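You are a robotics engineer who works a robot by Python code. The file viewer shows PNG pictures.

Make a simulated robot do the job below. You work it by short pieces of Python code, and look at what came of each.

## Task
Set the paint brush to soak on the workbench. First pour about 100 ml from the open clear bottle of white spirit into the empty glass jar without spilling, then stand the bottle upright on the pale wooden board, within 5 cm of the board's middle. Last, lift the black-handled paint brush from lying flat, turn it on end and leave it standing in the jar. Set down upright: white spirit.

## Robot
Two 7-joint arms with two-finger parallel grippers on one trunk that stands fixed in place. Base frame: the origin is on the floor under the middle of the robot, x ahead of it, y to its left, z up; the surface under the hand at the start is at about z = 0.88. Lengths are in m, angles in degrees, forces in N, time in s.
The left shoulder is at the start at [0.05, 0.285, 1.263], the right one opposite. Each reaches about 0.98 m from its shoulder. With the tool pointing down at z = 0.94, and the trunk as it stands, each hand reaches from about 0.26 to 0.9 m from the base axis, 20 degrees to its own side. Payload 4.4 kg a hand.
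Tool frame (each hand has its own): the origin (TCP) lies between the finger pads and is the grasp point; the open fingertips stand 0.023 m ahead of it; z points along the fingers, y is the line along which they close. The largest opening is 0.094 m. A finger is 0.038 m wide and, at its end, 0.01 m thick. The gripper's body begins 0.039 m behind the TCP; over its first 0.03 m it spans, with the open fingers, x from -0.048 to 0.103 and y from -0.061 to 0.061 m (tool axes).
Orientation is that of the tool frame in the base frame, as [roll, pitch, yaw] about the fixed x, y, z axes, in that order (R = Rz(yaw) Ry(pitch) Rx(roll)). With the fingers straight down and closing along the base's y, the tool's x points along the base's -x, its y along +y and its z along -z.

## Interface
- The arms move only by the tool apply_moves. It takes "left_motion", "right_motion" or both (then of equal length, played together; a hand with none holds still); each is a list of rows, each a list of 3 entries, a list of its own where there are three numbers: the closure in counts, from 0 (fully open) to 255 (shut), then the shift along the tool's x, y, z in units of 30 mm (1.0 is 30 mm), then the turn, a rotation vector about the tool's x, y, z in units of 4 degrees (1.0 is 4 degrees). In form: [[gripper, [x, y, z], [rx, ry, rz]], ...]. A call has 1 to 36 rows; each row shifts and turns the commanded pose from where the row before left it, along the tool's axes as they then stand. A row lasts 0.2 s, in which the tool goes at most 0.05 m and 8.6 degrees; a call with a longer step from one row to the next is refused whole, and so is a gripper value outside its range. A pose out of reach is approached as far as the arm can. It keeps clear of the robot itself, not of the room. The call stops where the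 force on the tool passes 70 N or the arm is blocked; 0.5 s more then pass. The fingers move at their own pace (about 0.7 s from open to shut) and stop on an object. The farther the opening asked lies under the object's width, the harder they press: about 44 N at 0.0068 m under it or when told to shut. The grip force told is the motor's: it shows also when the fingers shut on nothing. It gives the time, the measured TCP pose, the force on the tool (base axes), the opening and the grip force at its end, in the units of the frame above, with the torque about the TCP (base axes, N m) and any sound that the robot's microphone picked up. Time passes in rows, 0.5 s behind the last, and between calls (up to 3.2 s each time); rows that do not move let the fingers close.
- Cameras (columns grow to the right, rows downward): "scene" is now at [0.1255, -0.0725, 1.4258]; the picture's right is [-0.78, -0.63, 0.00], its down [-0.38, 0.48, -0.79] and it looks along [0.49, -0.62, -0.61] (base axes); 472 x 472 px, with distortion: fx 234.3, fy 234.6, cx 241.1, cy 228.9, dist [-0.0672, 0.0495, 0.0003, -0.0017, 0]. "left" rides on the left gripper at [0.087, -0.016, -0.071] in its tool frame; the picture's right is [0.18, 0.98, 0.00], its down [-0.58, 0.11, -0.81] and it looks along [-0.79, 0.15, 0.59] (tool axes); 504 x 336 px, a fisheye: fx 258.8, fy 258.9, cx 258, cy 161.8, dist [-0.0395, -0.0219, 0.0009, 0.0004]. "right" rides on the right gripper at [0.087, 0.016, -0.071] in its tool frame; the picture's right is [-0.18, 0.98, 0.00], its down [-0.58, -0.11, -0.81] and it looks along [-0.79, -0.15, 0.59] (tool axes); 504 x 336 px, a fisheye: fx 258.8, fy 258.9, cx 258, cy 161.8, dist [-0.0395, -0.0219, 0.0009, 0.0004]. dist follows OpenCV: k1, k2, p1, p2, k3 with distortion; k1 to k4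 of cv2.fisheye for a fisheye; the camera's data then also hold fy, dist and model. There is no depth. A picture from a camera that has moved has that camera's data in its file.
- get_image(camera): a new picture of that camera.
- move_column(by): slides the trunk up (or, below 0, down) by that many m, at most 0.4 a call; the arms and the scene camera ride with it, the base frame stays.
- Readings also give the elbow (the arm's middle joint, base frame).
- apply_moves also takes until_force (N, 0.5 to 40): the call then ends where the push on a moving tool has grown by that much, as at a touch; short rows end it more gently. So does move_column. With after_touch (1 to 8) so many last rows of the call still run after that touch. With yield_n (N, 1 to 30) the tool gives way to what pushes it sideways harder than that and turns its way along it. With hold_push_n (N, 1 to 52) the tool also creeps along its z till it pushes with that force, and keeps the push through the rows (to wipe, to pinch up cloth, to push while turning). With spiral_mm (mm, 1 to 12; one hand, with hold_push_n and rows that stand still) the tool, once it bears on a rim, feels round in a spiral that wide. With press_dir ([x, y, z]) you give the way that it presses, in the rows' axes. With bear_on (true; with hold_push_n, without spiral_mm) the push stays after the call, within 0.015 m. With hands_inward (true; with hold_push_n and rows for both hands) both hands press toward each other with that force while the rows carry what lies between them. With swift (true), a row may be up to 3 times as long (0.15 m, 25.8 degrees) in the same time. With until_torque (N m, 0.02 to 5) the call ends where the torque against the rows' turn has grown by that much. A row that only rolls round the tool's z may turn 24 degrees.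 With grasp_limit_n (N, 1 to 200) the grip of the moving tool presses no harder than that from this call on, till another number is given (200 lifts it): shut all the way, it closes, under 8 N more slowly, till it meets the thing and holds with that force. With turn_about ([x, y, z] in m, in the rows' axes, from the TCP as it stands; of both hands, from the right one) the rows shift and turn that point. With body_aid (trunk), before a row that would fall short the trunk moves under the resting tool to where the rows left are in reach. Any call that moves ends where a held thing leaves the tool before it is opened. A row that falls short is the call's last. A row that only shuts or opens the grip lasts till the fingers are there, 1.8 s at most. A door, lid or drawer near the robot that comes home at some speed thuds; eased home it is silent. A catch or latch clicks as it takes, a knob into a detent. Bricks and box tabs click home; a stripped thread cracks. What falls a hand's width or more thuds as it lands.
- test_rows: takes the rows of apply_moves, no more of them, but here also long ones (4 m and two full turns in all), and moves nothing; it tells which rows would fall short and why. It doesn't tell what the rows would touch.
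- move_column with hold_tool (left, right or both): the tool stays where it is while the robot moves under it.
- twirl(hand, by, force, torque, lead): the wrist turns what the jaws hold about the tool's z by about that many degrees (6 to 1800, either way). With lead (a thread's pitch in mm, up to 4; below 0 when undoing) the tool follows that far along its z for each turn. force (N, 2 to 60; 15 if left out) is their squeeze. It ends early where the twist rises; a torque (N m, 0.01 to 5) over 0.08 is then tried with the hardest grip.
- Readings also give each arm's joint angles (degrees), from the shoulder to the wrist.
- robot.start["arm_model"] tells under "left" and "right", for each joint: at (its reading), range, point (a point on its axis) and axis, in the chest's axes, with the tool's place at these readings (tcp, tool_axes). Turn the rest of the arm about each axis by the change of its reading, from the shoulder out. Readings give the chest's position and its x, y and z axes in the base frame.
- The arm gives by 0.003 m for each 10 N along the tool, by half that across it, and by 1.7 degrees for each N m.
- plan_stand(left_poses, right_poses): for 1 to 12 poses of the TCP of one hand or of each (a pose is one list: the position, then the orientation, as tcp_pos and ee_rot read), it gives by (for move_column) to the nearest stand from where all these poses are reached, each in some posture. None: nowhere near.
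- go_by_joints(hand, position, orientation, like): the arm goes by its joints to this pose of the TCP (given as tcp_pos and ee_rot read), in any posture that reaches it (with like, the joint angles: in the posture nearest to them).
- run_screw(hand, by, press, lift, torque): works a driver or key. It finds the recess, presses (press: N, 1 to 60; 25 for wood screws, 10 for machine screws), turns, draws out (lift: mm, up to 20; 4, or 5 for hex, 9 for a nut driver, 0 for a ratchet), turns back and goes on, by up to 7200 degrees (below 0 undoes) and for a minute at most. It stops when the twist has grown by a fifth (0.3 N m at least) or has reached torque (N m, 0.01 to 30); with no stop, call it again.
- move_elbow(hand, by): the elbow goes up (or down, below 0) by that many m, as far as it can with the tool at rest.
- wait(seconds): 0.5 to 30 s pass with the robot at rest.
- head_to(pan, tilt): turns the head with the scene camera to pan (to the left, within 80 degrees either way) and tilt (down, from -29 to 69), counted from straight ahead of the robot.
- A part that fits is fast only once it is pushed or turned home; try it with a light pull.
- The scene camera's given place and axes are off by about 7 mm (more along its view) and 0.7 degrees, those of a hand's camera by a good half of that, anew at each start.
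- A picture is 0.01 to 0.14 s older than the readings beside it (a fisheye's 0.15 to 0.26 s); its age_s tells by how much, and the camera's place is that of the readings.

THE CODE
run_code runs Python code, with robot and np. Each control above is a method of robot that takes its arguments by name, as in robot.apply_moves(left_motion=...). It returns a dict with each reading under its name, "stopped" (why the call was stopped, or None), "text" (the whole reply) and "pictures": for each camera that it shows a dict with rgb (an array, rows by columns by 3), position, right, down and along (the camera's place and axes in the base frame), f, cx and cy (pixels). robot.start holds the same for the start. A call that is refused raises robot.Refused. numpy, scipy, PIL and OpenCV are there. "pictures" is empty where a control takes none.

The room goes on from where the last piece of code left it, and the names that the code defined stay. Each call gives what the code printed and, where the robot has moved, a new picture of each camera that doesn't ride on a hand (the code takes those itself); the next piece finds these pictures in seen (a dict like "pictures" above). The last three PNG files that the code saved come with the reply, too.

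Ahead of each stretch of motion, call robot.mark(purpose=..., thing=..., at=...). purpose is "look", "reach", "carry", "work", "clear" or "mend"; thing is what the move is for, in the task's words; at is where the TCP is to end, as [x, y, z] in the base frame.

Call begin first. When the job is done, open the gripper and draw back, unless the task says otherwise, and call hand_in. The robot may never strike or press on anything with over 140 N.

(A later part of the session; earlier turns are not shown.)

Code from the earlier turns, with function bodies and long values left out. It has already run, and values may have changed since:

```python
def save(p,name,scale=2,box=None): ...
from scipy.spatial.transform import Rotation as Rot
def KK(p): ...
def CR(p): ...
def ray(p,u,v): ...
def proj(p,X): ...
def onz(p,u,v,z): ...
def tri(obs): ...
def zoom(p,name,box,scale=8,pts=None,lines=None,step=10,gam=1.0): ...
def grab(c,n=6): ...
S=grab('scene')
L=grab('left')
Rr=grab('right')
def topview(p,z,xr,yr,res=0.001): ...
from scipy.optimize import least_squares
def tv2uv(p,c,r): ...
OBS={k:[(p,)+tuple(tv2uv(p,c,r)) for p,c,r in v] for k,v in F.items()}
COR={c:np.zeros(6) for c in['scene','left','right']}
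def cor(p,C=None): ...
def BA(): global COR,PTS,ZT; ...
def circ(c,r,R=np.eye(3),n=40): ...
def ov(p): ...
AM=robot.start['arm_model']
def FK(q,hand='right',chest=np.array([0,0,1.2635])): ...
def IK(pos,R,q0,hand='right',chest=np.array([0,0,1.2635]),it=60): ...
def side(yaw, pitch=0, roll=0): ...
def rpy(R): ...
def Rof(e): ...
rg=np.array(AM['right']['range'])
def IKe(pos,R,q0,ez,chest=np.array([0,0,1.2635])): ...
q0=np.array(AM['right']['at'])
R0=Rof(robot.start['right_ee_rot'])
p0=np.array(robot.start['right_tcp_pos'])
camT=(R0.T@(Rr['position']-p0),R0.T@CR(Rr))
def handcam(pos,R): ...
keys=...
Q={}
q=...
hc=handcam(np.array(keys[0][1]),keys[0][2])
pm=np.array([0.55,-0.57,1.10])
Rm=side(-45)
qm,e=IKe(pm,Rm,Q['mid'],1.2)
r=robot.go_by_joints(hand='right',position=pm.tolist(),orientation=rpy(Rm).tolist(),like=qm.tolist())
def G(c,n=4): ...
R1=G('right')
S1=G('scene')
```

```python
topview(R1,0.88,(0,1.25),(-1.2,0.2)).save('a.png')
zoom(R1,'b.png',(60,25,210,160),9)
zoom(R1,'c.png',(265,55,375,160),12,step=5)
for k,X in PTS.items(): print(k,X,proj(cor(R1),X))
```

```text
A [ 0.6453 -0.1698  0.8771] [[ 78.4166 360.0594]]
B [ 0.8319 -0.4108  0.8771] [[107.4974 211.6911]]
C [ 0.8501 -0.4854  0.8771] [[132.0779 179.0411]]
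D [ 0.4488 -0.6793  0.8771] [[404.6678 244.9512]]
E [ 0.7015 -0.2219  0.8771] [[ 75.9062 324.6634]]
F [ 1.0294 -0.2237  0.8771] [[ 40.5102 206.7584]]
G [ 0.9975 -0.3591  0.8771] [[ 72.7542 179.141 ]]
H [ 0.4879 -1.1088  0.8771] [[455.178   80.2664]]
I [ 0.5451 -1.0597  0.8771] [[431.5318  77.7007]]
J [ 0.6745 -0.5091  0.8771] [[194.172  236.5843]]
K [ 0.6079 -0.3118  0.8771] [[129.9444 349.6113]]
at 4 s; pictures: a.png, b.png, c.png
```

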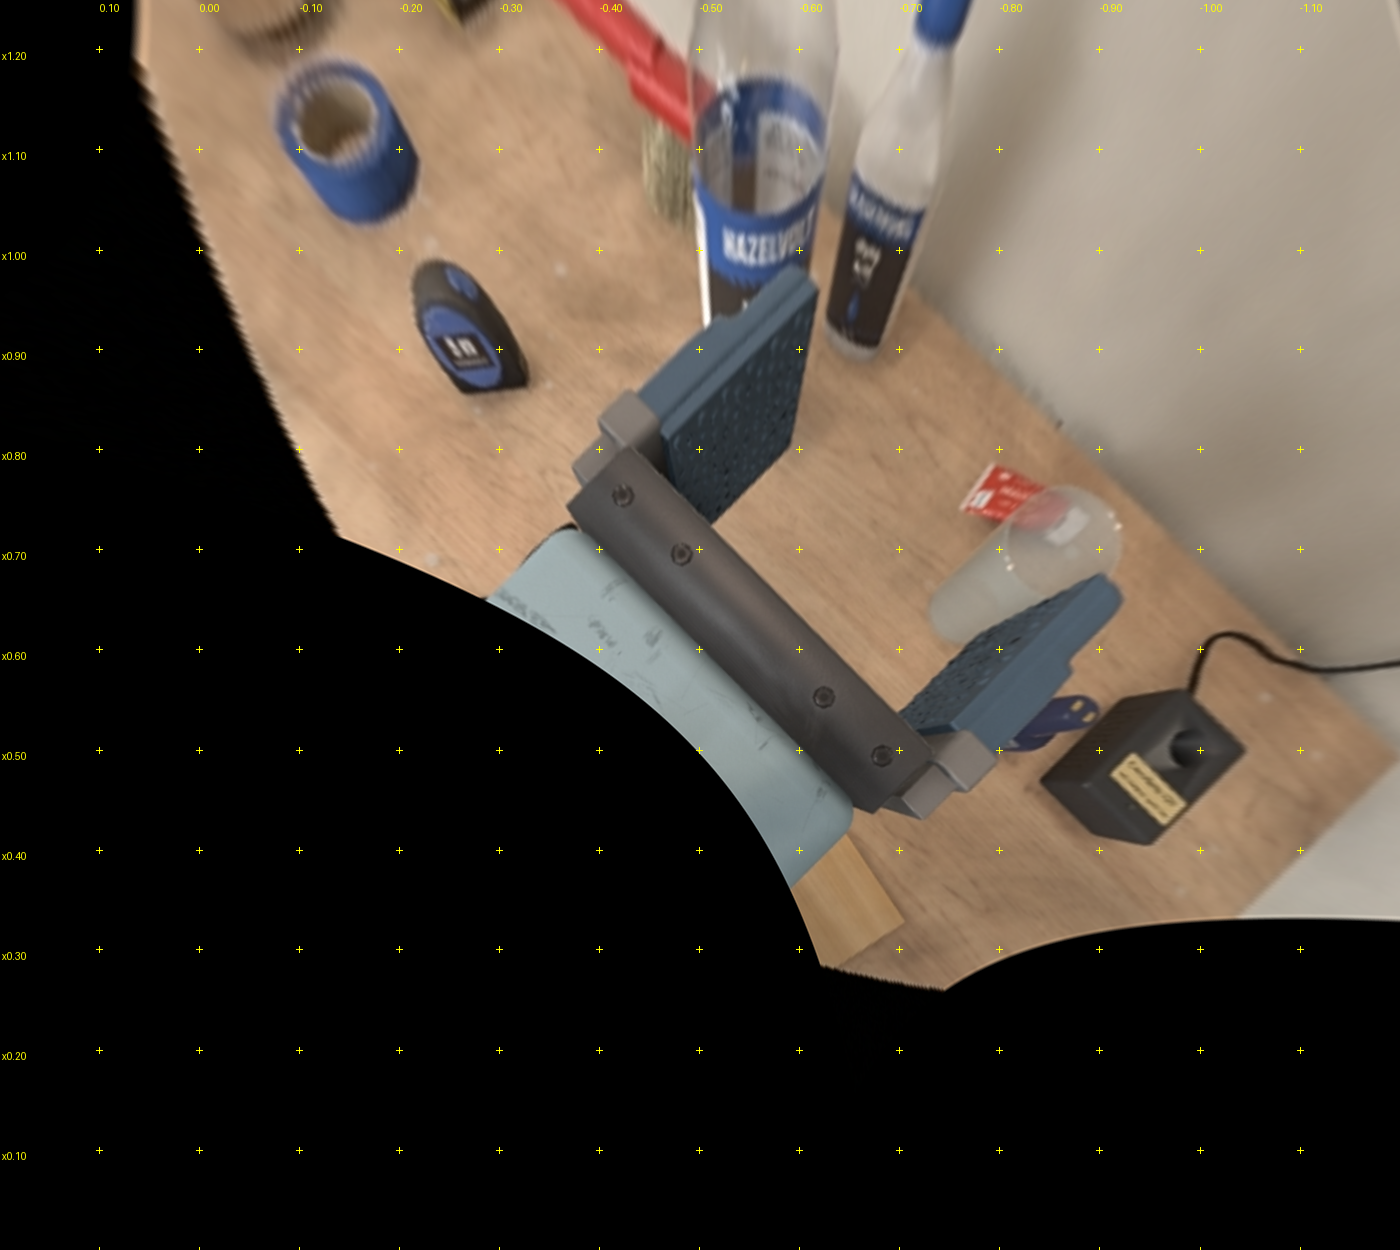

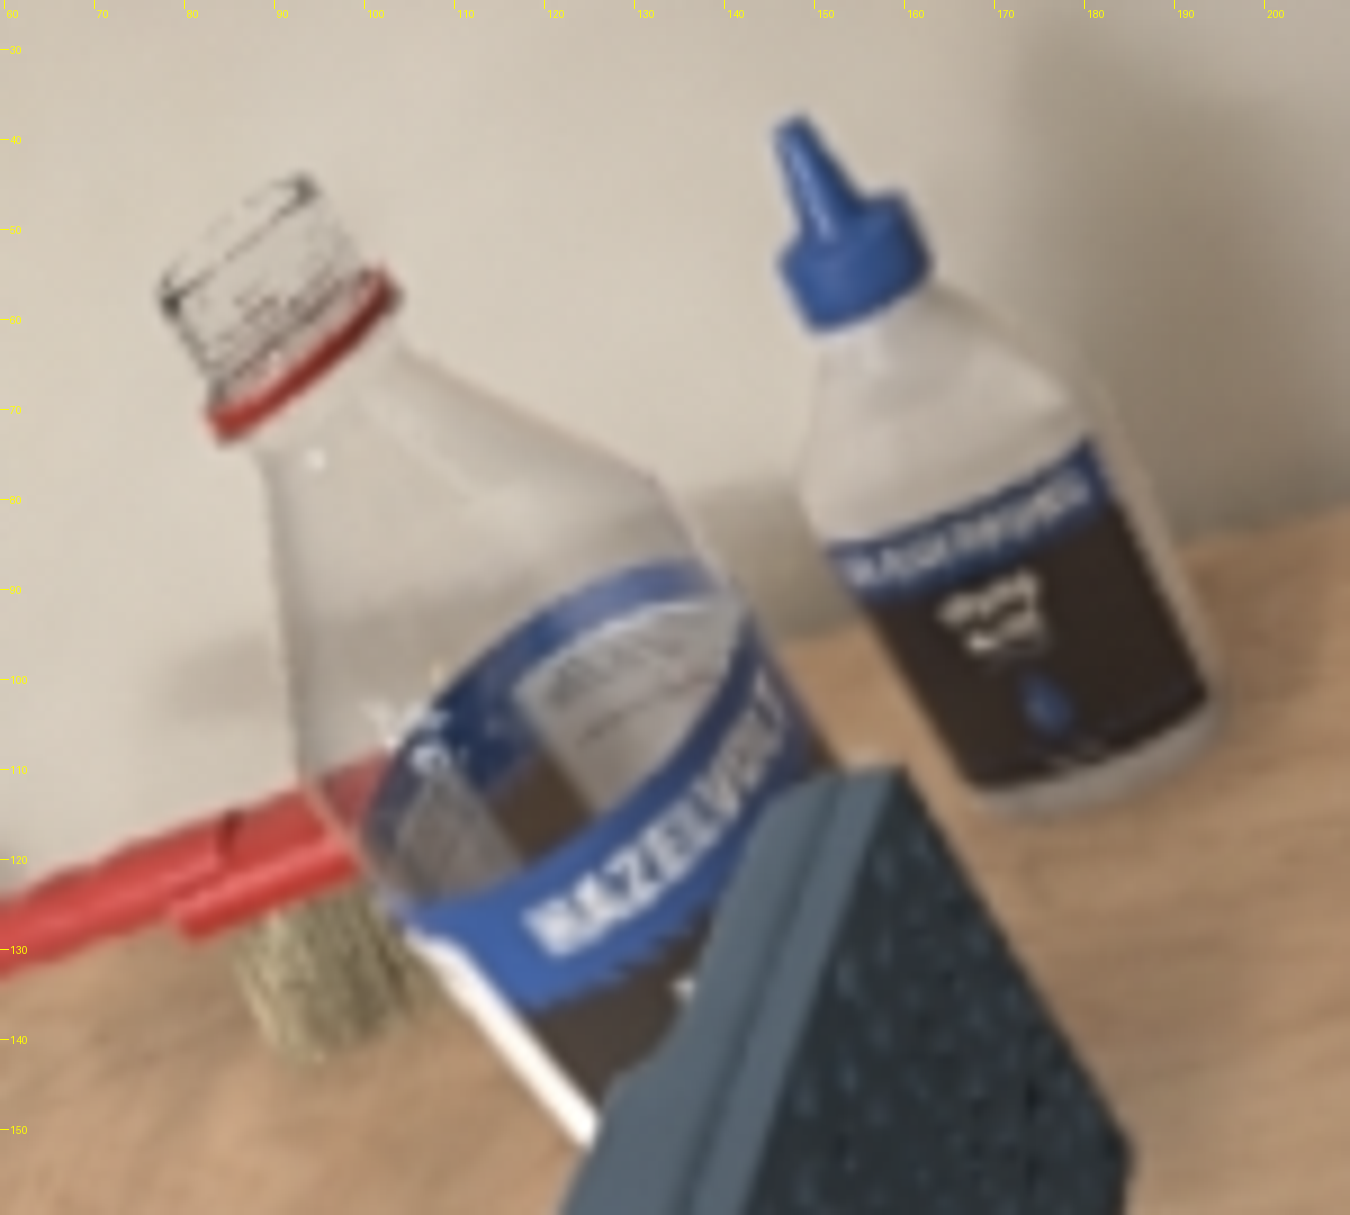

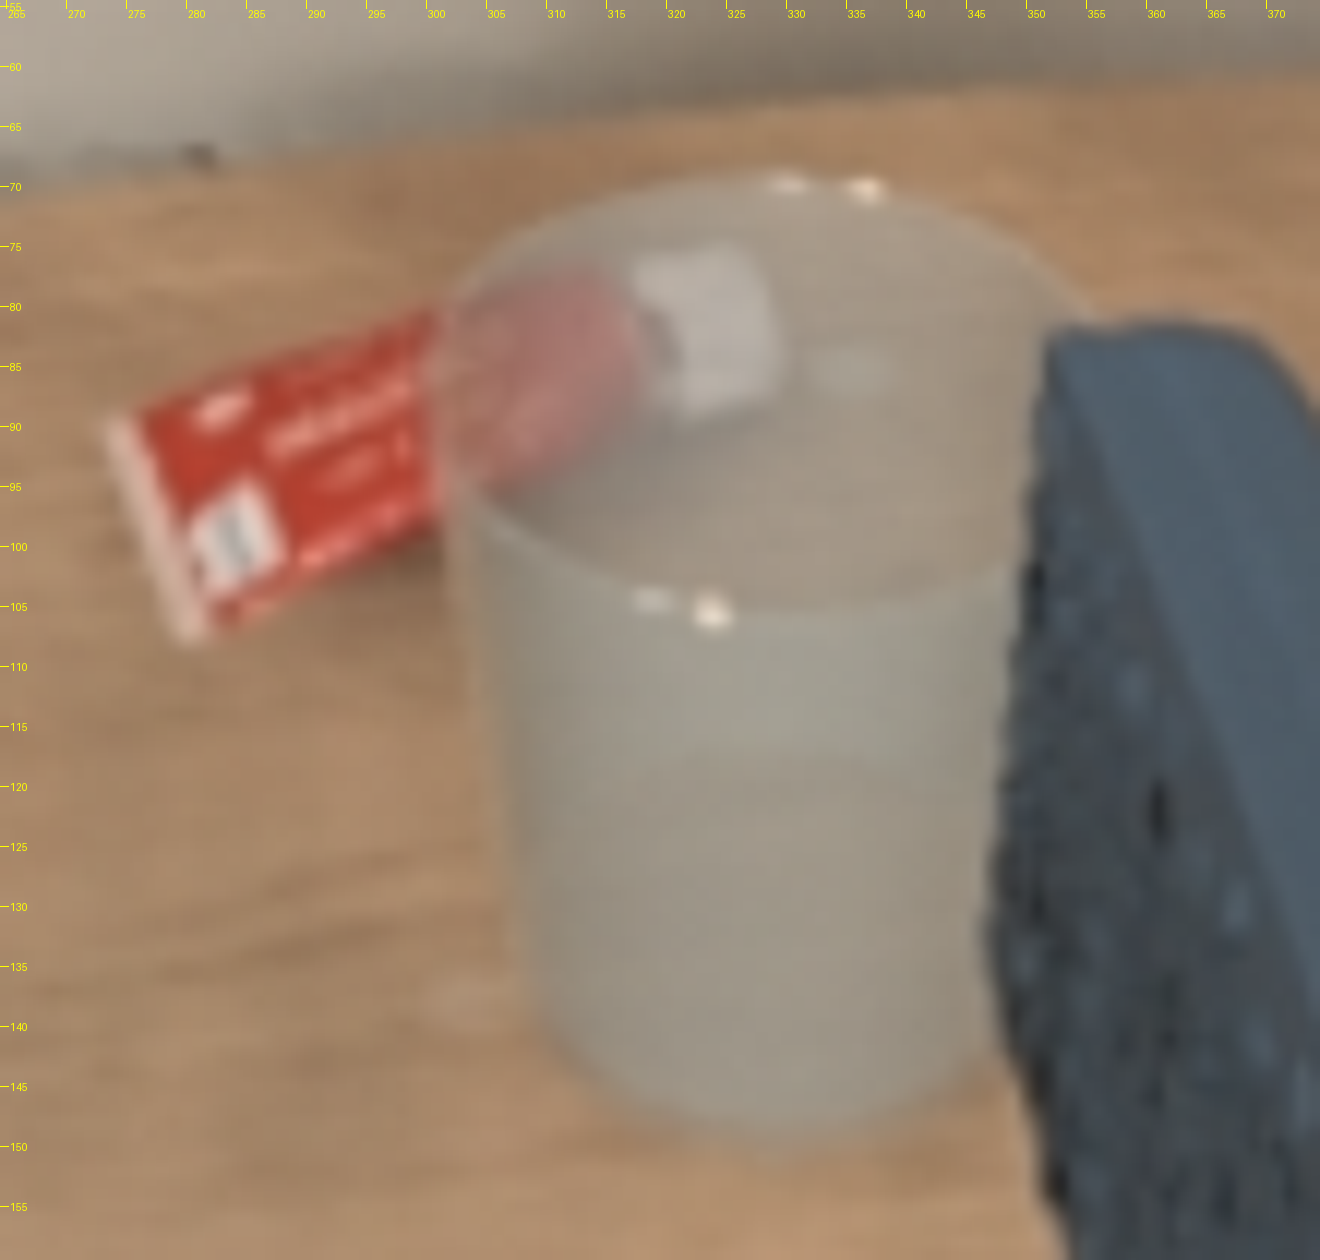

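```python
for k,c,r_ in [('G',560,269),('E',432,560),('I',1265,697),('F',431,245)]: OBS[k].append((R1,)+tuple(tv2uv(R1,c,r_)))
O3={'mouth':[(S,171.5,154.8),(L,32.6,152.2),(R1,85.3,50.6)],'ring':[(S,172.4,160.9),(L,36,145.3),(R1,93,63.7)],
'bc':[(S,309.2,241.5),(Rr,131.5,17.3),(R1,472.5,271)],'glue':[(S,183,159.3),(R1,147.3,38.3)]}
KNOWN=[]
def BA():
    global COR,ZT,PTS
    ks=list(OBS);k3=list(O3); n=19+2*len(ks)
    x0=np.concatenate([np.zeros(18),[0.88]]+[onz(*OBS[k][0],0.88)[:2] for k in ks]+[tri(O3[k])[0] for k in k3])
    def un(x): return {'scene':x[:6],'left':x[6:12],'right':x[12:18]}
    def pts(x):
        d={k:np.array([x[19+2*i],x[20+2*i],x[18]]) for i,k in enumerate(ks)}; d.update({k:x[n+3*i:n+3*i+3] for i,k in enumerate(k3)}); return d
    def res(x):
        C=un(x); r=[x[:3]/np.array([.004,.004,.007]),x[3:6]/np.radians(.5),x[6:9]/.003,x[9:12]/np.radians(.3),x[12:15]/.003,x[15:18]/np.radians(.3),[(x[18]-.88)/.005]]
        for k,X in pts(x).items():
            for p,u,v in (OBS.get(k) or O3[k]): r.append((proj(cor(p,C),X)[0]-[u,v])/0.4)
        for p,u,v,X,sd in KNOWN: r.append((proj(cor(p,C),X)[0]-[u,v])/sd)
        return np.concatenate(r)
    s=least_squares(res,x0,x_scale=0.01); COR=un(s.x); ZT=s.x[18]; PTS=pts(s.x)
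    cov=np.linalg.inv(s.jac.T@s.jac)
    for c in COR: print(c,COR[c][:3],np.degrees(COR[c][3:]))
    print('ZT',ZT,np.sqrt(cov[18,18]),'rms px',0.4*np.sqrt(np.mean(s.fun[19:]**2)),'max',0.4*np.abs(s.fun[19:]).max(), 'sd pts',np.sqrt(np.diag(cov))[n:n+3])
    for k,X in PTS.items(): print(k,X,[(proj(cor(p),X)[0]-[u,v]).round(1).tolist() for p,u,v in (OBS.get(k) or O3[k])])
    return s
s=BA()
def sph(p,c,r):
    d=c-p['position'];D=np.linalg.norm(d);d/=D;a=np.cross(d,[0,0,1]);a/=np.linalg.norm(a);b=np.cross(d,a)
    return proj(p,circ(c-d*r*r/D,r*np.sqrt(1-r*r/D/D),np.stack([a,b,d],1)))
p1=np.array(r['right_tcp_pos']);Rt1=Rof(r['right_ee_rot'])
w0=p0-0.162*R0[:,2];w1=p1-0.162*Rt1[:,2]
def fing(p,R,w=0.094): return [p+np.array([[x,s*w/2,z] for x,z in [(-.019,-.039),(-.019,.023),(.019,.023),(.019,-.039)]])@R.T for s in(-1,1)]
zoom(S,'a.png',(250,50,370,210),7,lines=[sph(cor(S),w0,.037)]+[proj(cor(S),f) for f in fing(p0,R0)])
zoom(S1,'b.png',(200,145,290,235),11,lines=[sph(cor(S1),w1,.037)]+[proj(cor(S1),f) for f in fing(p1,Rt1)])
zoom(R1,'c.png',(90,60,450,240),4,lines=[proj(cor(R1),f) for f in fing(p1,Rt1)])
```

```text
scene [-0.0053  0.0023  0.018 ] [ 0.3448  0.1343 -1.0922]
left [ 0.0001 -0.0016 -0.0004] [ 0.1865 -0.0169 -0.2609]
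right [-0.0041 -0.0015 -0.0055] [-0.0218  0.2746 -0.2844]
ZT 0.8784032190780583 0.0022434288248715222 rms px 0.48173031997865634 max 2.2417704394889313 sd pts [0.0032 0.0012 0.0016]
A [ 0.6395 -0.1716  0.8784] [[-0.3, -0.5], [-0.2, -0.9], [0.1, 0.3]]
B [ 0.8262 -0.4106  0.8784] [[0.1, -0.1], [0.2, -0.4], [-0.1, 0.3]]
C [ 0.8449 -0.485   0.8784] [[0.2, -0.1], [0.2, -0.4], [-0.1, 0.4]]
D [ 0.4477 -0.681   0.8784] [[0.3, -0.1], [0.1, 0.1]]
E [ 0.6934 -0.2232  0.8784] [[0.0, 0.1], [-0.2, -0.6], [-0.6, -0.3]]
F [ 1.014  -0.2228  0.8784] [[0.3, 0.5], [0.3, -0.5], [-0.6, -0.6]]
G [ 0.9876 -0.3566  0.8784] [[-0.3, 0.1], [0.7, -1.0], [0.4, -0.7]]
H [ 0.489  -1.1109  0.8784] [[0.2, 0.5], [0.0, 0.3]]
I [ 0.5522 -1.0714  0.8784] [[-0.1, -0.9], [-0.7, 2.2], [0.2, 2.0]]
J [ 0.6708 -0.5098  0.8784] [[0.1, -0.2], [-0.1, 0.2]]
K [ 0.603  -0.3127  0.8784] [[0.4, -0.0], [0.3, 0.2]]
mouth [ 0.8201 -0.5412  1.124 ] [[-0.3, 0.1], [-0.3, 0.0], [0.0, 0.0]]
ring [ 0.8212 -0.5417  1.1017] [[-0.3, 0.1], [0.0, -0.3], [-0.0, -0.2]]
bc [ 0.3334 -0.6955  0.899 ] [[-0.6, 0.5], [-0.3, 0.2], [0.2, 0.1]]
glue [ 0.8895 -0.6401  1.0632] [[0.0, -0.2], [0.0, 0.1]]
at 4 s; pictures: a.png, b.png, c.png
```

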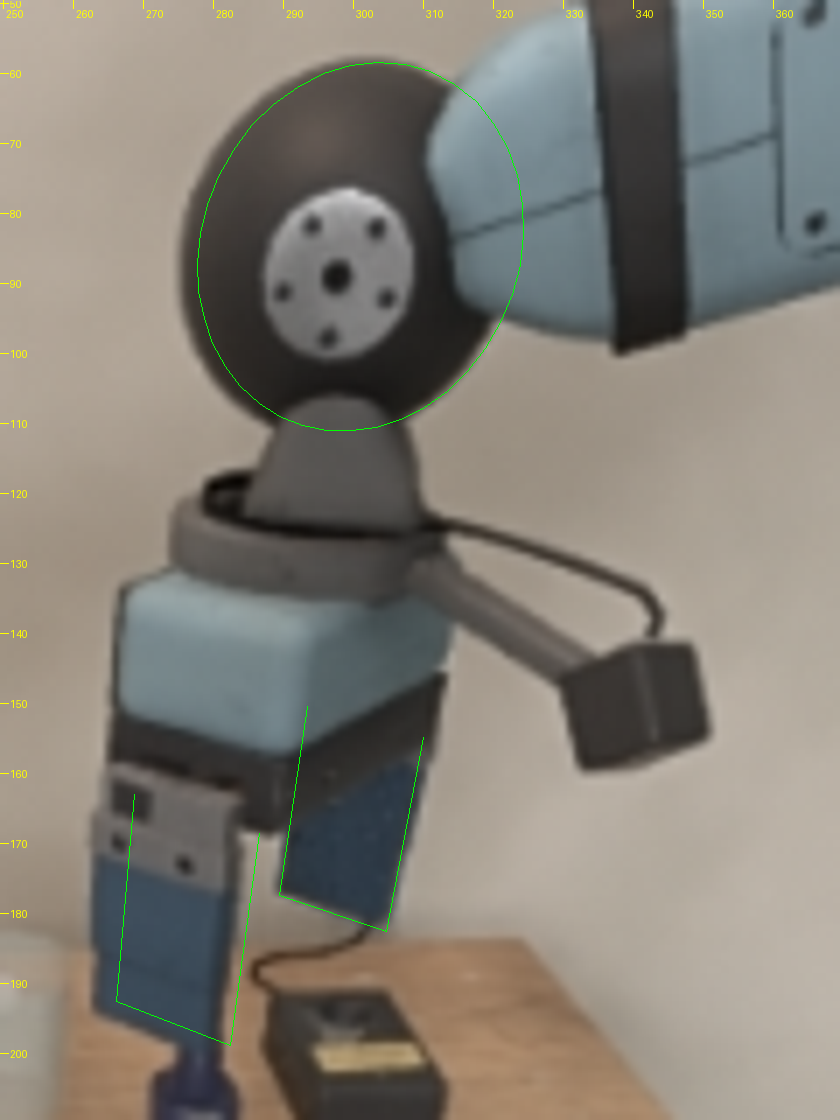

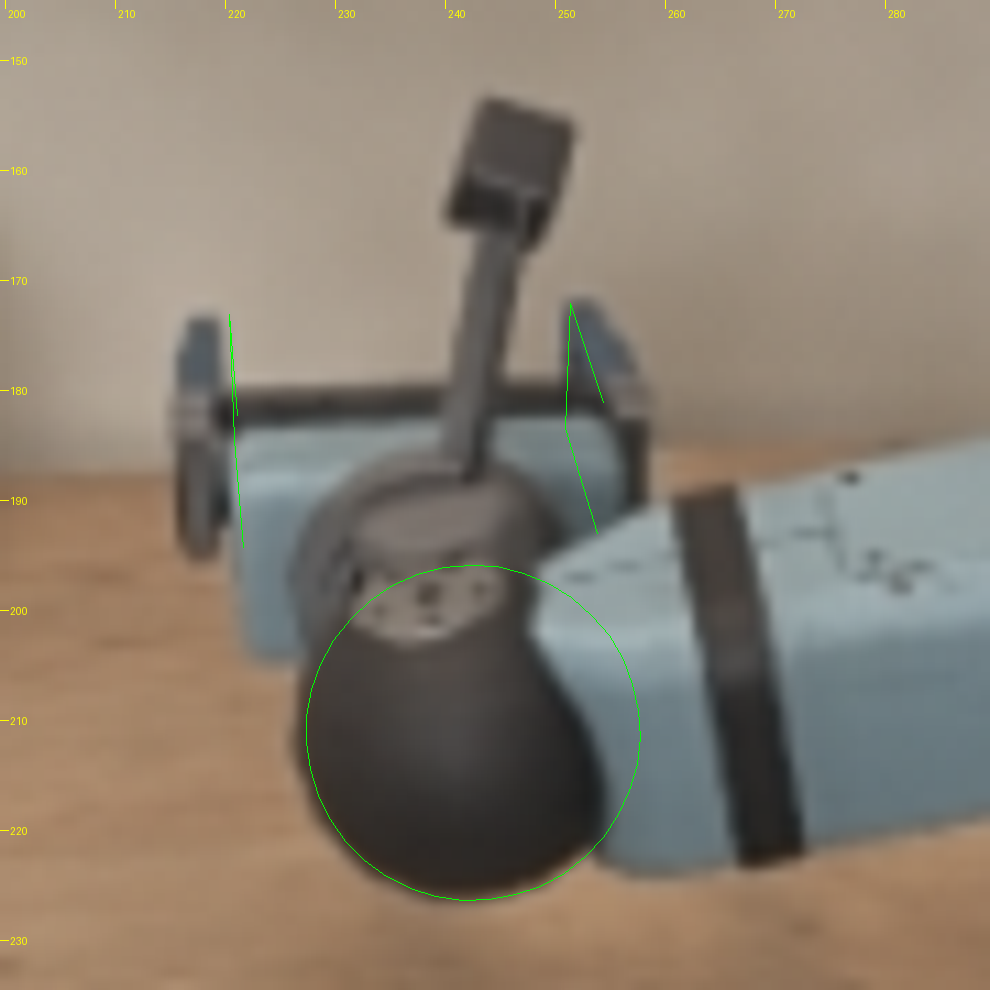

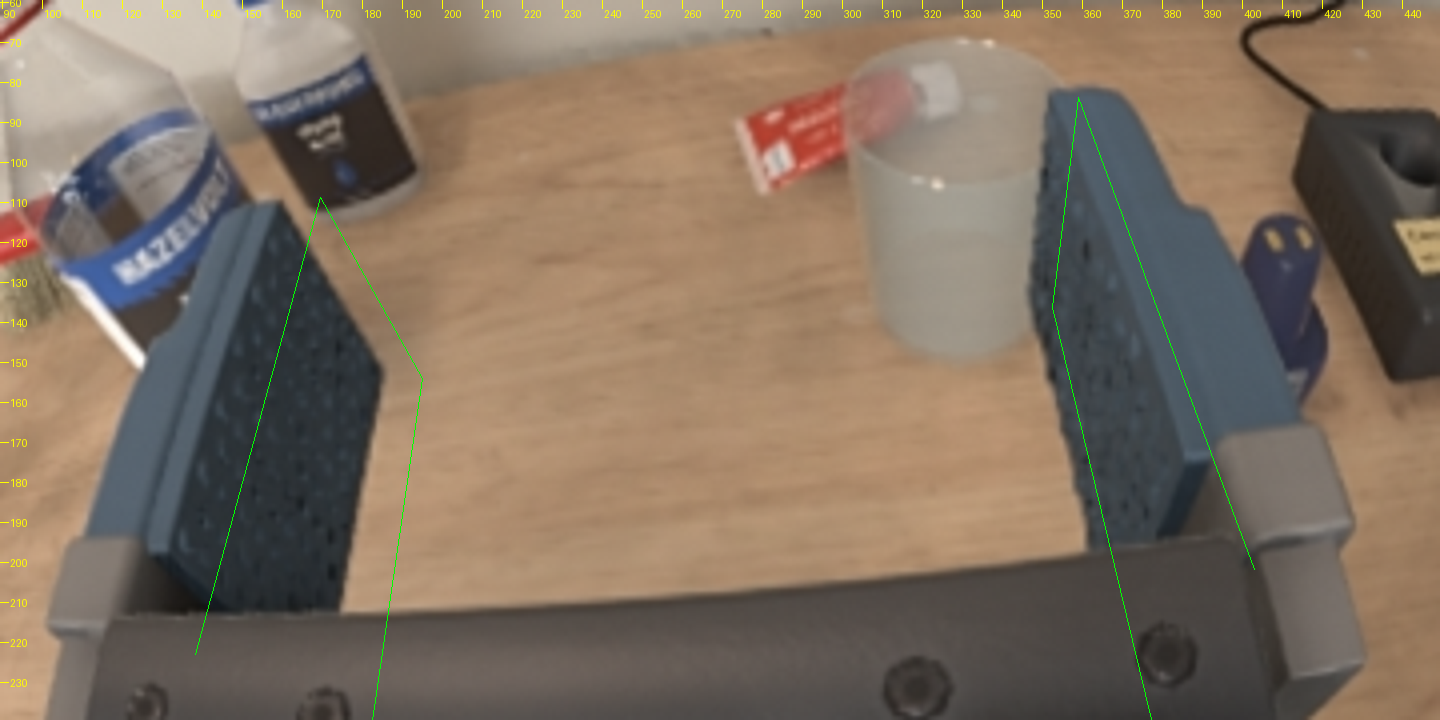

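```python
pl=np.array(robot.start['left_tcp_pos']);Rl=Rof(robot.start['left_ee_rot'])
KNOWN=[(R1,u,v,p1+Rt1@np.array(X),1.2) for u,v,X in [(159.5,109.5,(.019,-.047,.023)),(185.5,152,(-.019,-.047,.023)),(351.5,82.3,(.019,.047,.023)),(346,133,(-.019,.047,.023))]]
KNOWN+=[(L,u,v,pl+Rl@np.array(X),1.2) for u,v,X in [(159.7,76.5,(.019,-.047,.023)),(165.3,130,(-.019,-.047,.023)),(357,107,(.019,.047,.023)),(331.3,149,(-.019,.047,.023))]]
KNOWN+=[(S,*(proj(cor(S),w0)[0]+[-1.6,0.4]),w0,1.0),(S1,*(proj(cor(S1),w1)[0]+[-0.9,-0.2]),w1,1.0),(S1,219.6,173.3,p1+Rt1@np.array([.019,-.047,.023]),.7),(S1,250.8,171.8,p1+Rt1@np.array([.019,.047,.023]),.7),(S,289.3,177.3,p0+R0@np.array([-.019,-.047,.023]),.8),(S,304.7,182.5,p0+R0@np.array([.019,-.047,.023]),.8)]
print('cam in tool',Rt1.T@(R1['position']-p1),R0.T@(Rr['position']-p0),Rl.T@(L['position']-pl))
S['id']='S';S1['id']='S1';L['id']='L';Rr['id']='R0';R1['id']='R1'
PIC={}
def cor(p,C=None,PC=None):
    c=np.zeros(9); cc=(C or COR)[p['cam']]; c[:len(cc)]=cc
    c[:6]+=(PC if PC is not None else PIC).get(p.get('id'),0)
    q=dict(p); R=CR(p); q['position']=p['position']+R@c[:3]
    R2=R@Rot.from_rotvec(c[3:6]).as_matrix(); q['right'],q['down'],q['along']=R2.T
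    q['f']=p['f']*(1+c[6]);q['fy']=p['fy']*(1+c[6]);q['cx']=p['cx']+c[7]*250;q['cy']=p['cy']+c[8]*250
    return q
IDS=['L','R0','R1']
def BA(verb=True):
    global COR,ZT,PTS,PIC
    ks=list(OBS);k3=list(O3); m=28+6*len(IDS); n=m+2*len(ks)
    x0=np.concatenate([np.zeros(m)]+[onz(*OBS[k][0],0.88)[:2] for k in ks]+[tri(O3[k])[0] for k in k3])
    d=np.radians
    sd=np.array([.004,.004,.008]+[d(.5)]*3+[.004]*3+([.0025]*3+[d(.3)]*3+[.004]*3)*2+[.004]+([.001]*3+[d(.2)]*3)*len(IDS))
    def un(x): return {'scene':x[:9],'left':x[9:18],'right':x[18:27]},{k:x[28+6*i:34+6*i] for i,k in enumerate(IDS)}
    def pts(x):
        d={k:np.array([x[m+2*i],x[m+1+2*i],.88+x[27]]) for i,k in enumerate(ks)}; d.update({k:x[n+3*i:n+3*i+3] for i,k in enumerate(k3)}); return d
    def res(x):
        C,PC=un(x); r=[x[:m]/sd]; ch={}
        def cc(p):
            if p['id'] not in ch: ch[p['id']]=cor(p,C,PC)
            return ch[p['id']]
        for k,X in pts(x).items():
            for p,u,v in (OBS.get(k) or O3[k]): r.append((proj(cc(p),X)[0]-[u,v])/0.4)
        for p,u,v,X,s_ in KNOWN: r.append((proj(cor(p,C,{}),X)[0]-[u,v])/s_)
        return np.concatenate(r)
    s=least_squares(res,x0,x_scale=0.01); COR,PIC=un(s.x); ZT=.88+s.x[27]; PTS=pts(s.x)
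    cov=np.linalg.inv(s.jac.T@s.jac)
    for c in COR: print(c,COR[c][:3],np.degrees(COR[c][3:6]),COR[c][6:])
    for c in PIC: print(c,PIC[c][:3],np.degrees(PIC[c][3:6]))
    print('ZT',ZT,np.sqrt(cov[27,27]),'rms px',0.4*np.sqrt(np.mean(s.fun[m:]**2)),'max',0.4*np.abs(s.fun[m:]).max(), 'sd pts',np.sqrt(np.diag(cov))[n:n+3])
    if verb:
        for k,X in PTS.items(): print(k,X,[(proj(cor(p),X)[0]-[u,v]).round(1).tolist() for p,u,v in (OBS.get(k) or O3[k])])
        print(s.fun[-2*len(KNOWN):].round(1))
    return s
s=BA()
```

```text
cam in tool [ 0.0875  0.0149 -0.07  ] [ 0.0864  0.0165 -0.0723] [ 0.0854 -0.0159 -0.071 ]
scene [-0.0041  0.0014  0.0157] [ 0.2404  0.071  -0.7888] [0.0024 0.0007 0.0001]
left [ 0.0009 -0.0021 -0.0001] [-0.0674 -0.0666 -0.1139] [-0.0009  0.0003 -0.001 ]
right [ 0.0013 -0.0018 -0.0032] [-0.2092  0.0624  0.0719] [-0.0022  0.0001 -0.0008]
L [ 0.     -0.0001 -0.0002] [ 0.0387 -0.0112 -0.0516]
R0 [-0.0004 -0.0004 -0.0003] [ 0.1919 -0.0287 -0.4555]
R1 [ 0.     -0.0005 -0.0004] [-0.1477 -0.0524  0.5497]
ZT 0.8798170527860644 0.0020331453308012628 rms px 0.2532305790265005 max 0.8547317508238734 sd pts [0.0029 0.0015 0.0013]
A [ 0.6398 -0.1708  0.8798] [[-0.1, -0.2], [-0.0, -0.3], [0.0, 0.0]]
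B [ 0.8258 -0.4096  0.8798] [[0.0, 0.1], [0.0, 0.1], [-0.0, 0.0]]
C [ 0.8442 -0.4837  0.8798] [[0.1, 0.0], [-0.0, -0.0], [0.1, 0.1]]
D [ 0.4472 -0.6776  0.8798] [[0.0, -0.2], [0.1, -0.1]]
E [ 0.6951 -0.2224  0.8798] [[-0.2, 0.1], [-0.2, -0.3], [-0.2, -0.1]]
F [ 1.0187 -0.2237  0.8798] [[0.2, 0.3], [0.1, 0.0], [-0.1, -0.1]]
G [ 0.9894 -0.3578  0.8798] [[-0.2, -0.0], [-0.0, -0.1], [0.1, -0.0]]
H [ 0.4878 -1.1078  0.8798] [[0.3, -0.1], [0.2, 0.0]]
I [ 0.5457 -1.0604  0.8798] [[0.2, -0.5], [-0.1, 0.3], [-0.1, 0.4]]
J [ 0.6702 -0.5077  0.8798] [[-0.0, 0.1], [0.0, -0.1]]
K [ 0.6035 -0.3115  0.8798] [[0.3, 0.1], [0.2, 0.2]]
mouth [ 0.8259 -0.5478  1.1218] [[0.0, 0.1], [-0.2, 0.2], [0.0, 0.1]]
ring [ 0.8269 -0.548   1.099 ] [[0.0, 0.2], [0.1, -0.1], [-0.1, -0.2]]
bc [ 0.3331 -0.691   0.9009] [[-0.9, 0.3], [-0.2, -0.1], [0.3, -0.0]]
glue [ 0.902  -0.6506  1.0568] [[0.0, -0.0], [0.0, 0.0]]
[ 0.1 -0.5  1.2  1.5 -0.6 -1.5  0.   1.4  0.7 -1.1  0.5  1.4  0.4 -2.  -1.7  2.1  0.4 -0.3  0.7  0.2  0.8 -0.3  0.4  0.3 -0.3 -0.  -0.6 -0.3]
at 4 s; pictures: none, as the robot has not moved
```

```python
def cdist(p,c,r,uv,R=np.eye(3)):
    C=proj(p,circ(c,r,R,n=181)); uv=np.array(uv,float); out=[]
    for q in uv:
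        a=C[:-1];b=C[1:];t=np.clip(((q-a)*(b-a)).sum(1)/((b-a)**2).sum(1),0,1);d=q-(a+t[:,None]*(b-a));i=np.argmin((d**2).sum(1))
        e=b[i]-a[i]; out.append(np.linalg.norm(d[i])*np.sign(e[0]*d[i][1]-e[1]*d[i][0]))
    return np.array(out)
JO=[(R1,'top',[(300.3,88),(303,78.5),(310,72.8),(320,69.7),(330,69),(340,70.7),(350,76),(355,80.5),(305.7,98.5),(312,102.6),(319,105.1),(324,106.1),(335,106),(345,103.5)]),
(R1,'bot',[(309,139),(313,144),(320,148),(329,150),(338,148.5),(346,143)]),
(S,'top',[(250.5,182.4),(259.2,186.8),(241.8,186.3),(250.5,190.8)]),(S,'bot',[(250,211.5),(242.2,207),(258,207)]),(L,'bot',[(22,43)]),(Rr,'bot',[(178,135)])]
def fitjar():
    def res(x): return np.concatenate([cdist(cor(p),[x[0],x[1],x[2] if k=='top' else ZT+.001],x[3] if k=='top' else x[4],uv) for p,k,uv in JO])
    s=least_squares(res,[.639,-.767,.978,.036,.034],x_scale=.01);print(s.x,s.fun.round(1));return s.x
J=fitjar();JX=J[:2]
BX=PTS['ring'][:2]
prof=[(0,0.034),(0.02,0.0385),(0.139,0.0385),(0.165,0.0385),(0.211,0.0145),(0.219,0.0165),(0.2418,0.0135)]
def ov(p):
    return [proj(p,circ([*BX,ZT+h],r)) for h,r in prof]+[proj(p,circ([*JX,z],r)) for z,r in [(ZT,J[4]),(J[2],J[3])]]
zoom(R1,'b.png',(60,25,210,160),9,lines=ov(cor(R1)))
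zoom(R1,'c.png',(265,55,375,160),8,step=5,lines=ov(cor(R1)))
zoom(S,'a.png',(155,145,270,225),10,step=5,lines=ov(cor(S)))
```

```text
[ 0.6358 -0.7604  0.976   0.0396  0.0327] [-0.6 -0.   0.4  0.3  0.5  0.4 -0.3 -0.3  0.3  0.5  0.5  0.5 -0.  -0.5  0.4  0.1 -0.1  0.2  0.1  0.1  0.2 -1.  -1.  -1.1 -0.  -0.2  0.6 -0.9 -1.1]
at 4 s; pictures: b.png, c.png, a.png
```

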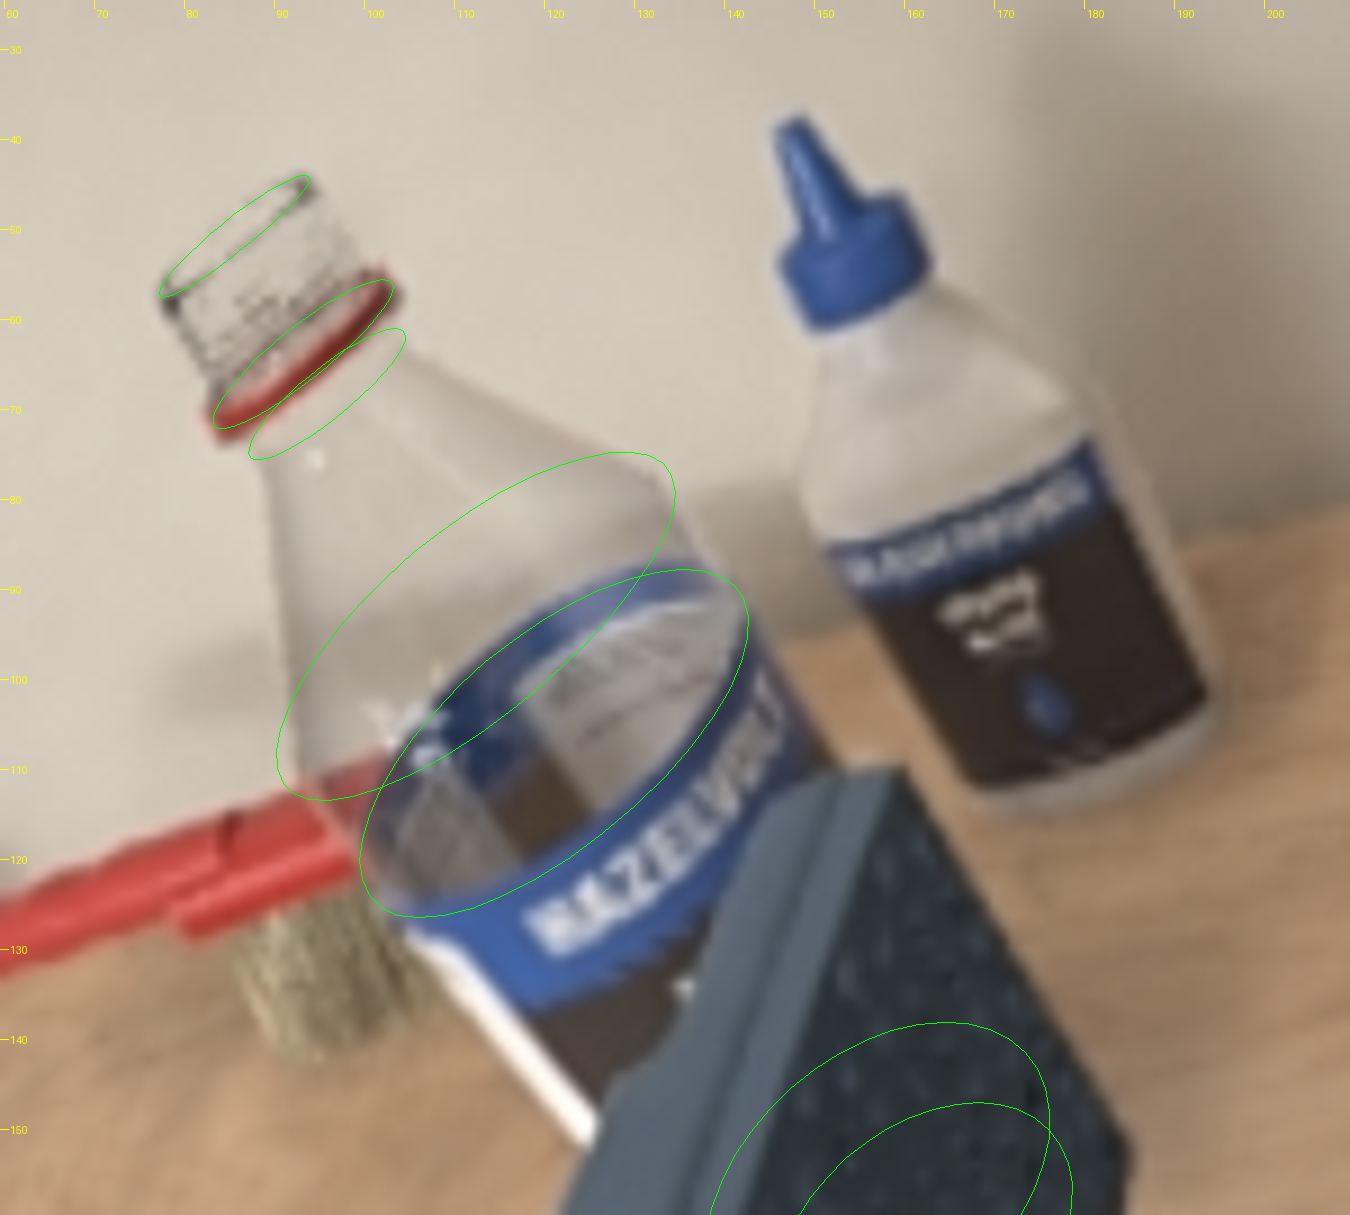

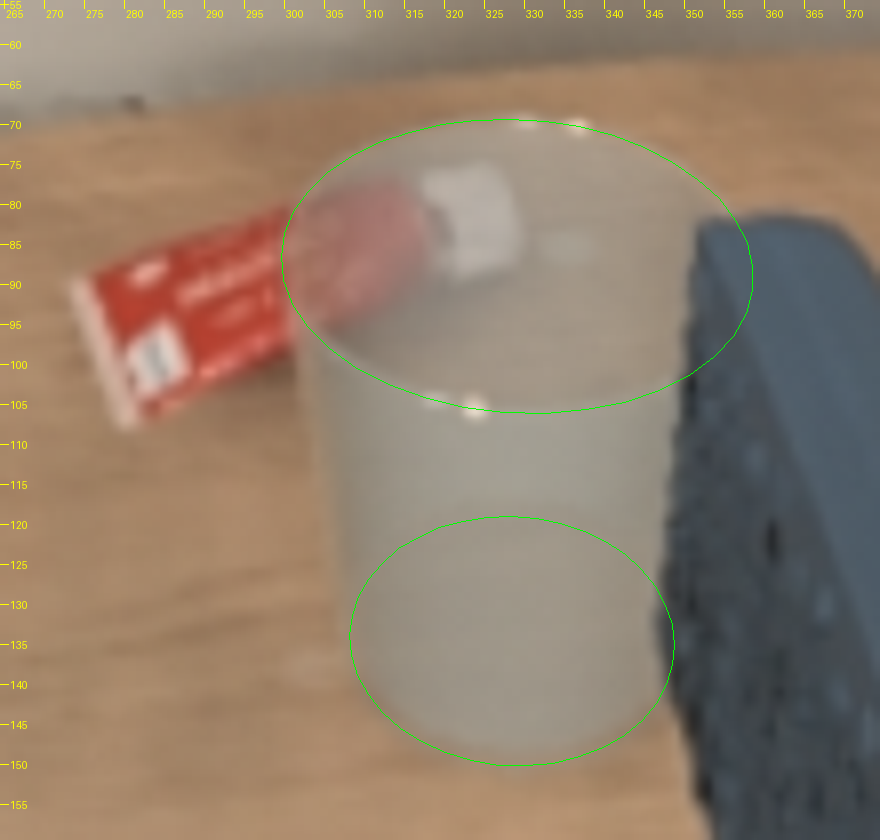

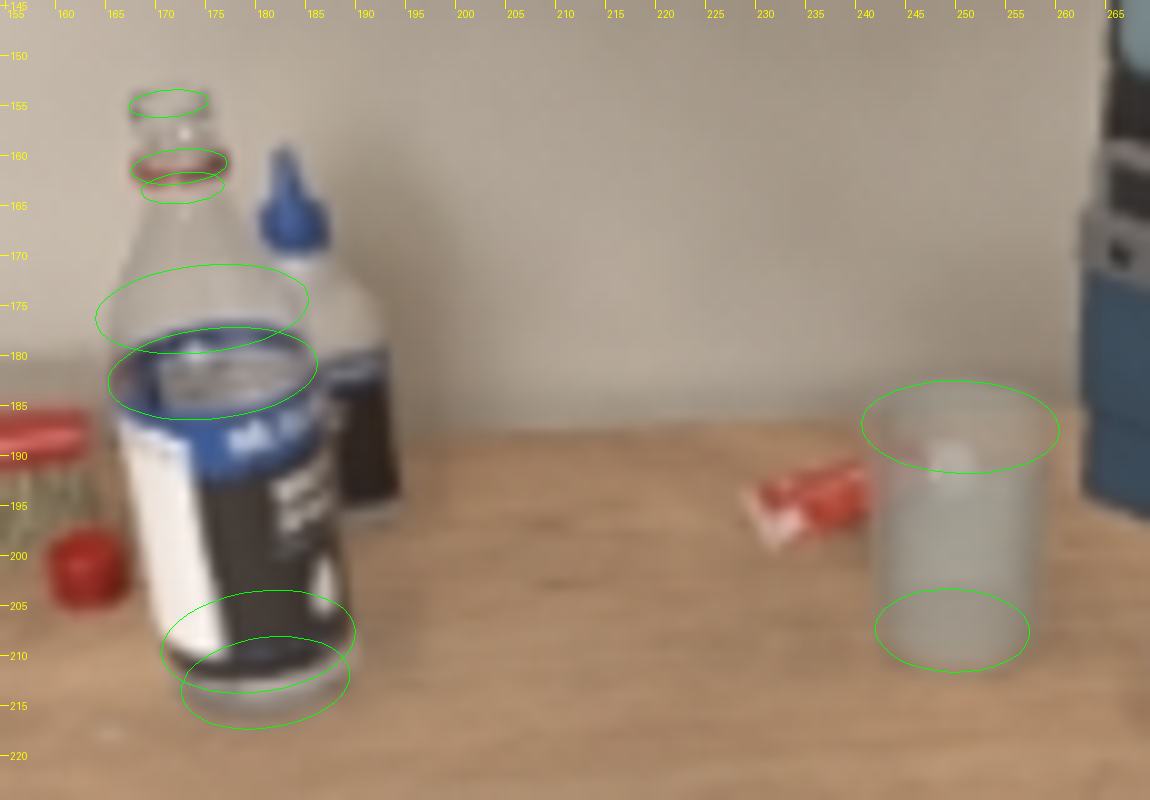

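```python
import warnings; warnings.filterwarnings('ignore')
from scipy.spatial.transform import Slerp
CP,CRm=pm.copy(),Rm.copy()
def rows_of(poses,g,start=None):
    p,R=start or (CP,CRm); rows=[]
    for i,(pn,Rn) in enumerate(poses):
        sh=R.T@(pn-p); rv=np.degrees(Rot.from_matrix(R.T@Rn).as_rotvec())
        assert np.linalg.norm(sh)<0.05 and np.linalg.norm(rv)<8.6,(i,sh,rv)
        rows.append([int(g[i]) if hasattr(g,'__len__') else g,(sh/0.03).round(5).tolist(),(rv/4).round(5).tolist()]); p,R=pn,Rn
    return rows
LOG=[]
def show(r):
    pm_=np.array(r['right_tcp_pos']);Rm_=Rof(r['right_ee_rot'])
    print('t',r['time_s'],'stop',r['stopped'],'pos',pm_,'err mm',((pm_-CP)*1000).round(1),'rot err',np.degrees(Rot.from_matrix(Rm_@CRm.T).as_rotvec()).round(2),'F',r['right_contact_force'],'T',r['right_torque'],'w',r['right_grip_width'],r['right_grasp_force'],'q',r['right_joint angles'],'elb',r['right_elbow'],'chest',r['chest position'][2])
def go(poses,g,verb=True,**kw):
    global CP,CRm,last
    r=robot.apply_moves(right_motion=rows_of(poses,g),**kw)
    if r['stopped']: CP,CRm=np.array(r['right_tcp_pos']),Rof(r['right_ee_rot'])
    else: CP,CRm=poses[-1][0].copy(),poses[-1][1].copy()
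    last=r; LOG.append({k:v for k,v in r.items() if k!='pictures'})
    if verb: show(r)
    return r
def ease(n): 
    t=np.arange(1,n+1)/n; return 0.35*t+0.65*(t*t*(3-2*t))
def bez(P,t):
    P=[np.array(x,float) for x in P]
    while len(P)>1: P=[a+(b-a)*t for a,b in zip(P,P[1:])]
    return P[0]
def path(ctrl,Rend,n,r0=0,r1=1,start=None):
    p,R=start or (CP,CRm); sl=Slerp([0,1],Rot.from_matrix([R,Rend]))
    return [(bez([p]+ctrl,t),sl(np.clip((t-r0)/(r1-r0),0,1)).as_matrix()) for t in ease(n)]
Rg=side(-25);dg=Rg[:,2]; pg=np.array([*BX,0.975])
pre=pg-0.085*dg
ps=path([[0.62,-0.53,1.02],pre-0.06*dg,pre],Rg,12,0,.9)
ps+=[ps[-1]]*3
print(robot.test_rows(right_motion=rows_of(ps,0))['text'])
r=go(ps,0);print(r['text'],r['pictures'].keys())
R2=G('right');R2['id']='R2';S2=G('scene');S2['id']='S2'
zoom(R2,'a.png',(0,0,504,336),3,lines=ov(cor(R2)),step=50)
```

```text
every row is in reach
t 6.6 stop None pos [ 0.7499 -0.5116  0.9747] err mm [-0.   0.4 -0.3] rot err [-0.17 -0.11  0.3 ] F [-0.1, -0.1, 0.1] T [0.03, -0.02, 0.0] w 0.0939 0.0 q [49.9, 53.0, -70.9, 82.6, -33.7, -55.3, -69.8] elb [0.2602, -0.6109, 1.0934] chest 1.2624
time_s: 6.6
left_tcp_pos: [0.5067, -0.0693, 1.3075]
left_ee_rot: [180.0, 0.1, 180.0]
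left_contact_force: [0.4, 0.1, -0.1]
left_mean force: [-0.17, 0.2, 0.06]
left_torque: [0.0, 0.02, -0.01]
left_grip_width: 0.0937
left_grasp_force: 0.0
left_joint angles: [100.6, 5.9, -73.6, 88.9, -79.3, 107.4, -93.8]
left_elbow: [0.461, 0.3079, 1.3458]
right_tcp_pos: [0.7499, -0.5116, 0.9747]
right_ee_rot: [32.1, -89.8, 123.2]
right_contact_force: [-0.1, -0.1, 0.1]
right_mean force: [0.27, 0.26, 0.2]
right_torque: [0.03, -0.02, 0.0]
right_grip_width: 0.0939
right_grasp_force: 0.0
right_joint angles: [49.9, 53.0, -70.9, 82.6, -33.7, -55.3, -69.8]
right_elbow: [0.2602, -0.6109, 1.0934]
right joints allow a turn about the tool's z of: [360.0, -130.0]
trunk travel left (down, up): [-0.343, 0.221]
chest position: [0.0002, 0.0007, 1.2624]
chest axes: [[1.0, 0.0, 0.0], [0.0, 1.0, 0.0], [0.0, 0.0, 1.0]]
head pan, tilt: [-51.3, 37.9] dict_keys([])
at 7 s; pictures: scene, a.png
```

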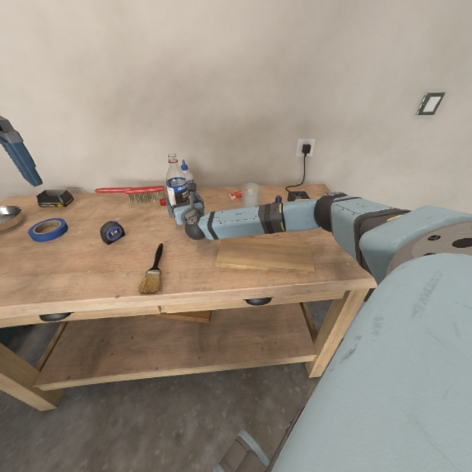

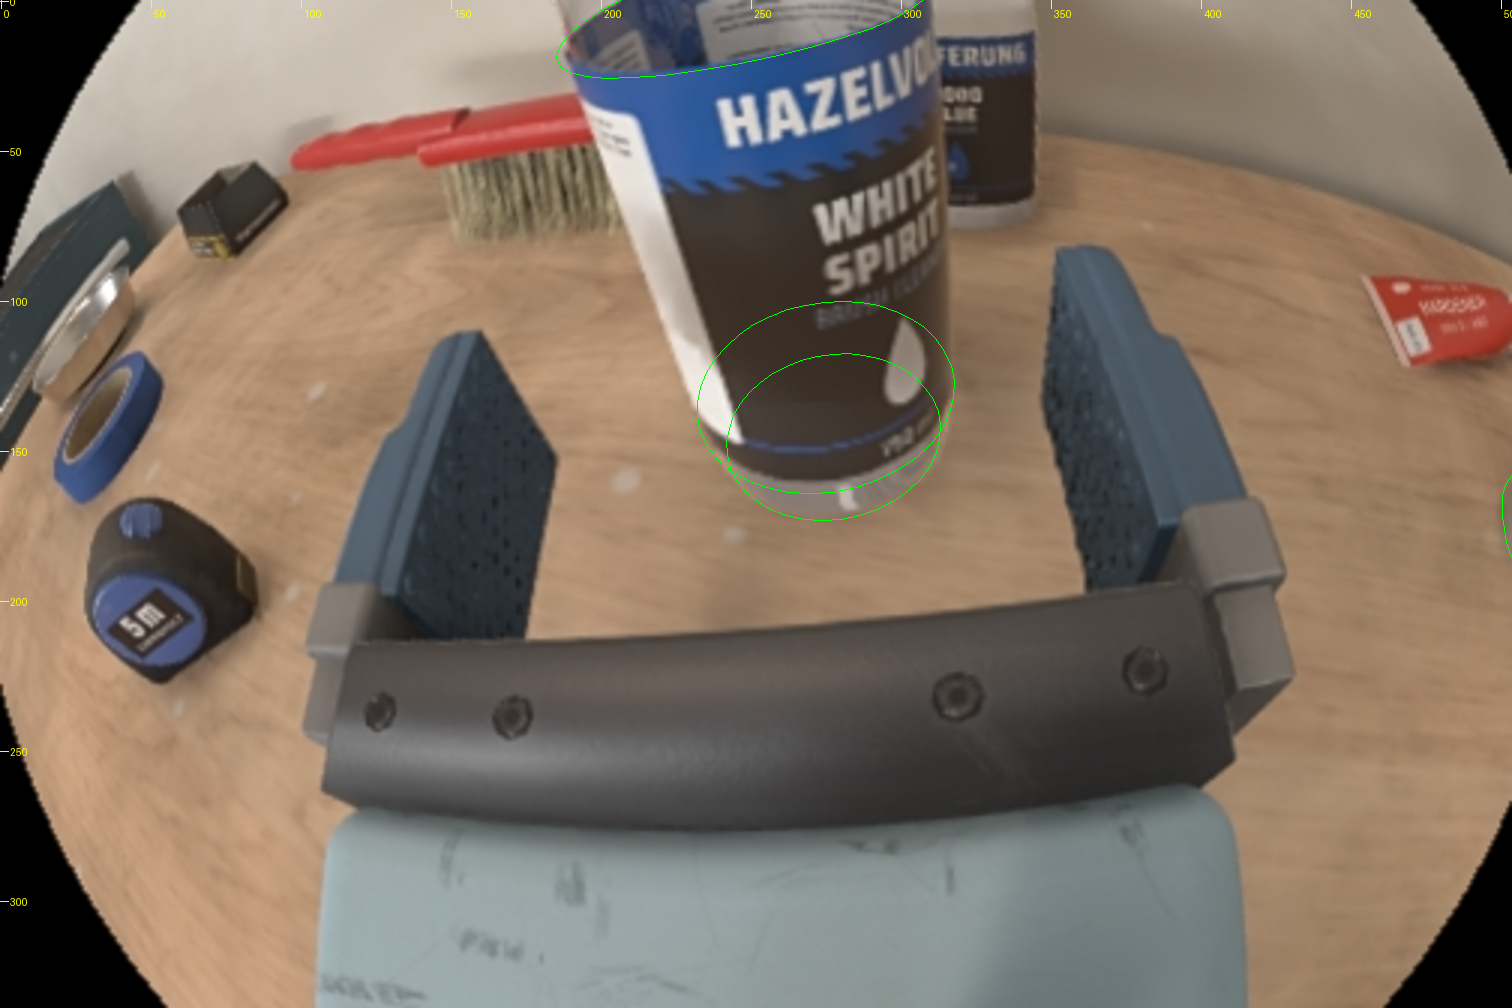

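```python
pgr=pg-0.004*dg-0.0005*Rg[:,1]
ps=path([pgr],Rg,6); g=[0]*6
ps+=[ps[-1]]*2; g+=[0,255]
robot.mark(purpose='reach',thing='bottle of white spirit',at=pgr.tolist())
r=go(ps,g,grasp_limit_n=28)
R3=G('right');R3['id']='R3';S3=G('scene');S3['id']='S3';L3=G('left');L3['id']='L'
zoom(R3,'a.png',(0,0,504,336),3,lines=ov(cor(R3)),step=50)
zoom(S3,'b.png',(155,145,270,225),10,step=5,lines=ov(cor(S3))[4:])
```

```text
t 9.7 stop None pos [ 0.8236 -0.546   0.9742] err mm [ 0.1 -0.2 -0.8] rot err [-0.16 -0.12  0.2 ] F [0.6, -1.3, 0.4] T [0.01, 0.0, -0.03] w 0.0707 22.2 q [54.6, 45.4, -69.8, 64.1, -36.6, -44.4, -66.9] elb [0.3061, -0.571, 1.0875] chest 1.2624
at 10 s; pictures: scene, a.png, b.png
```

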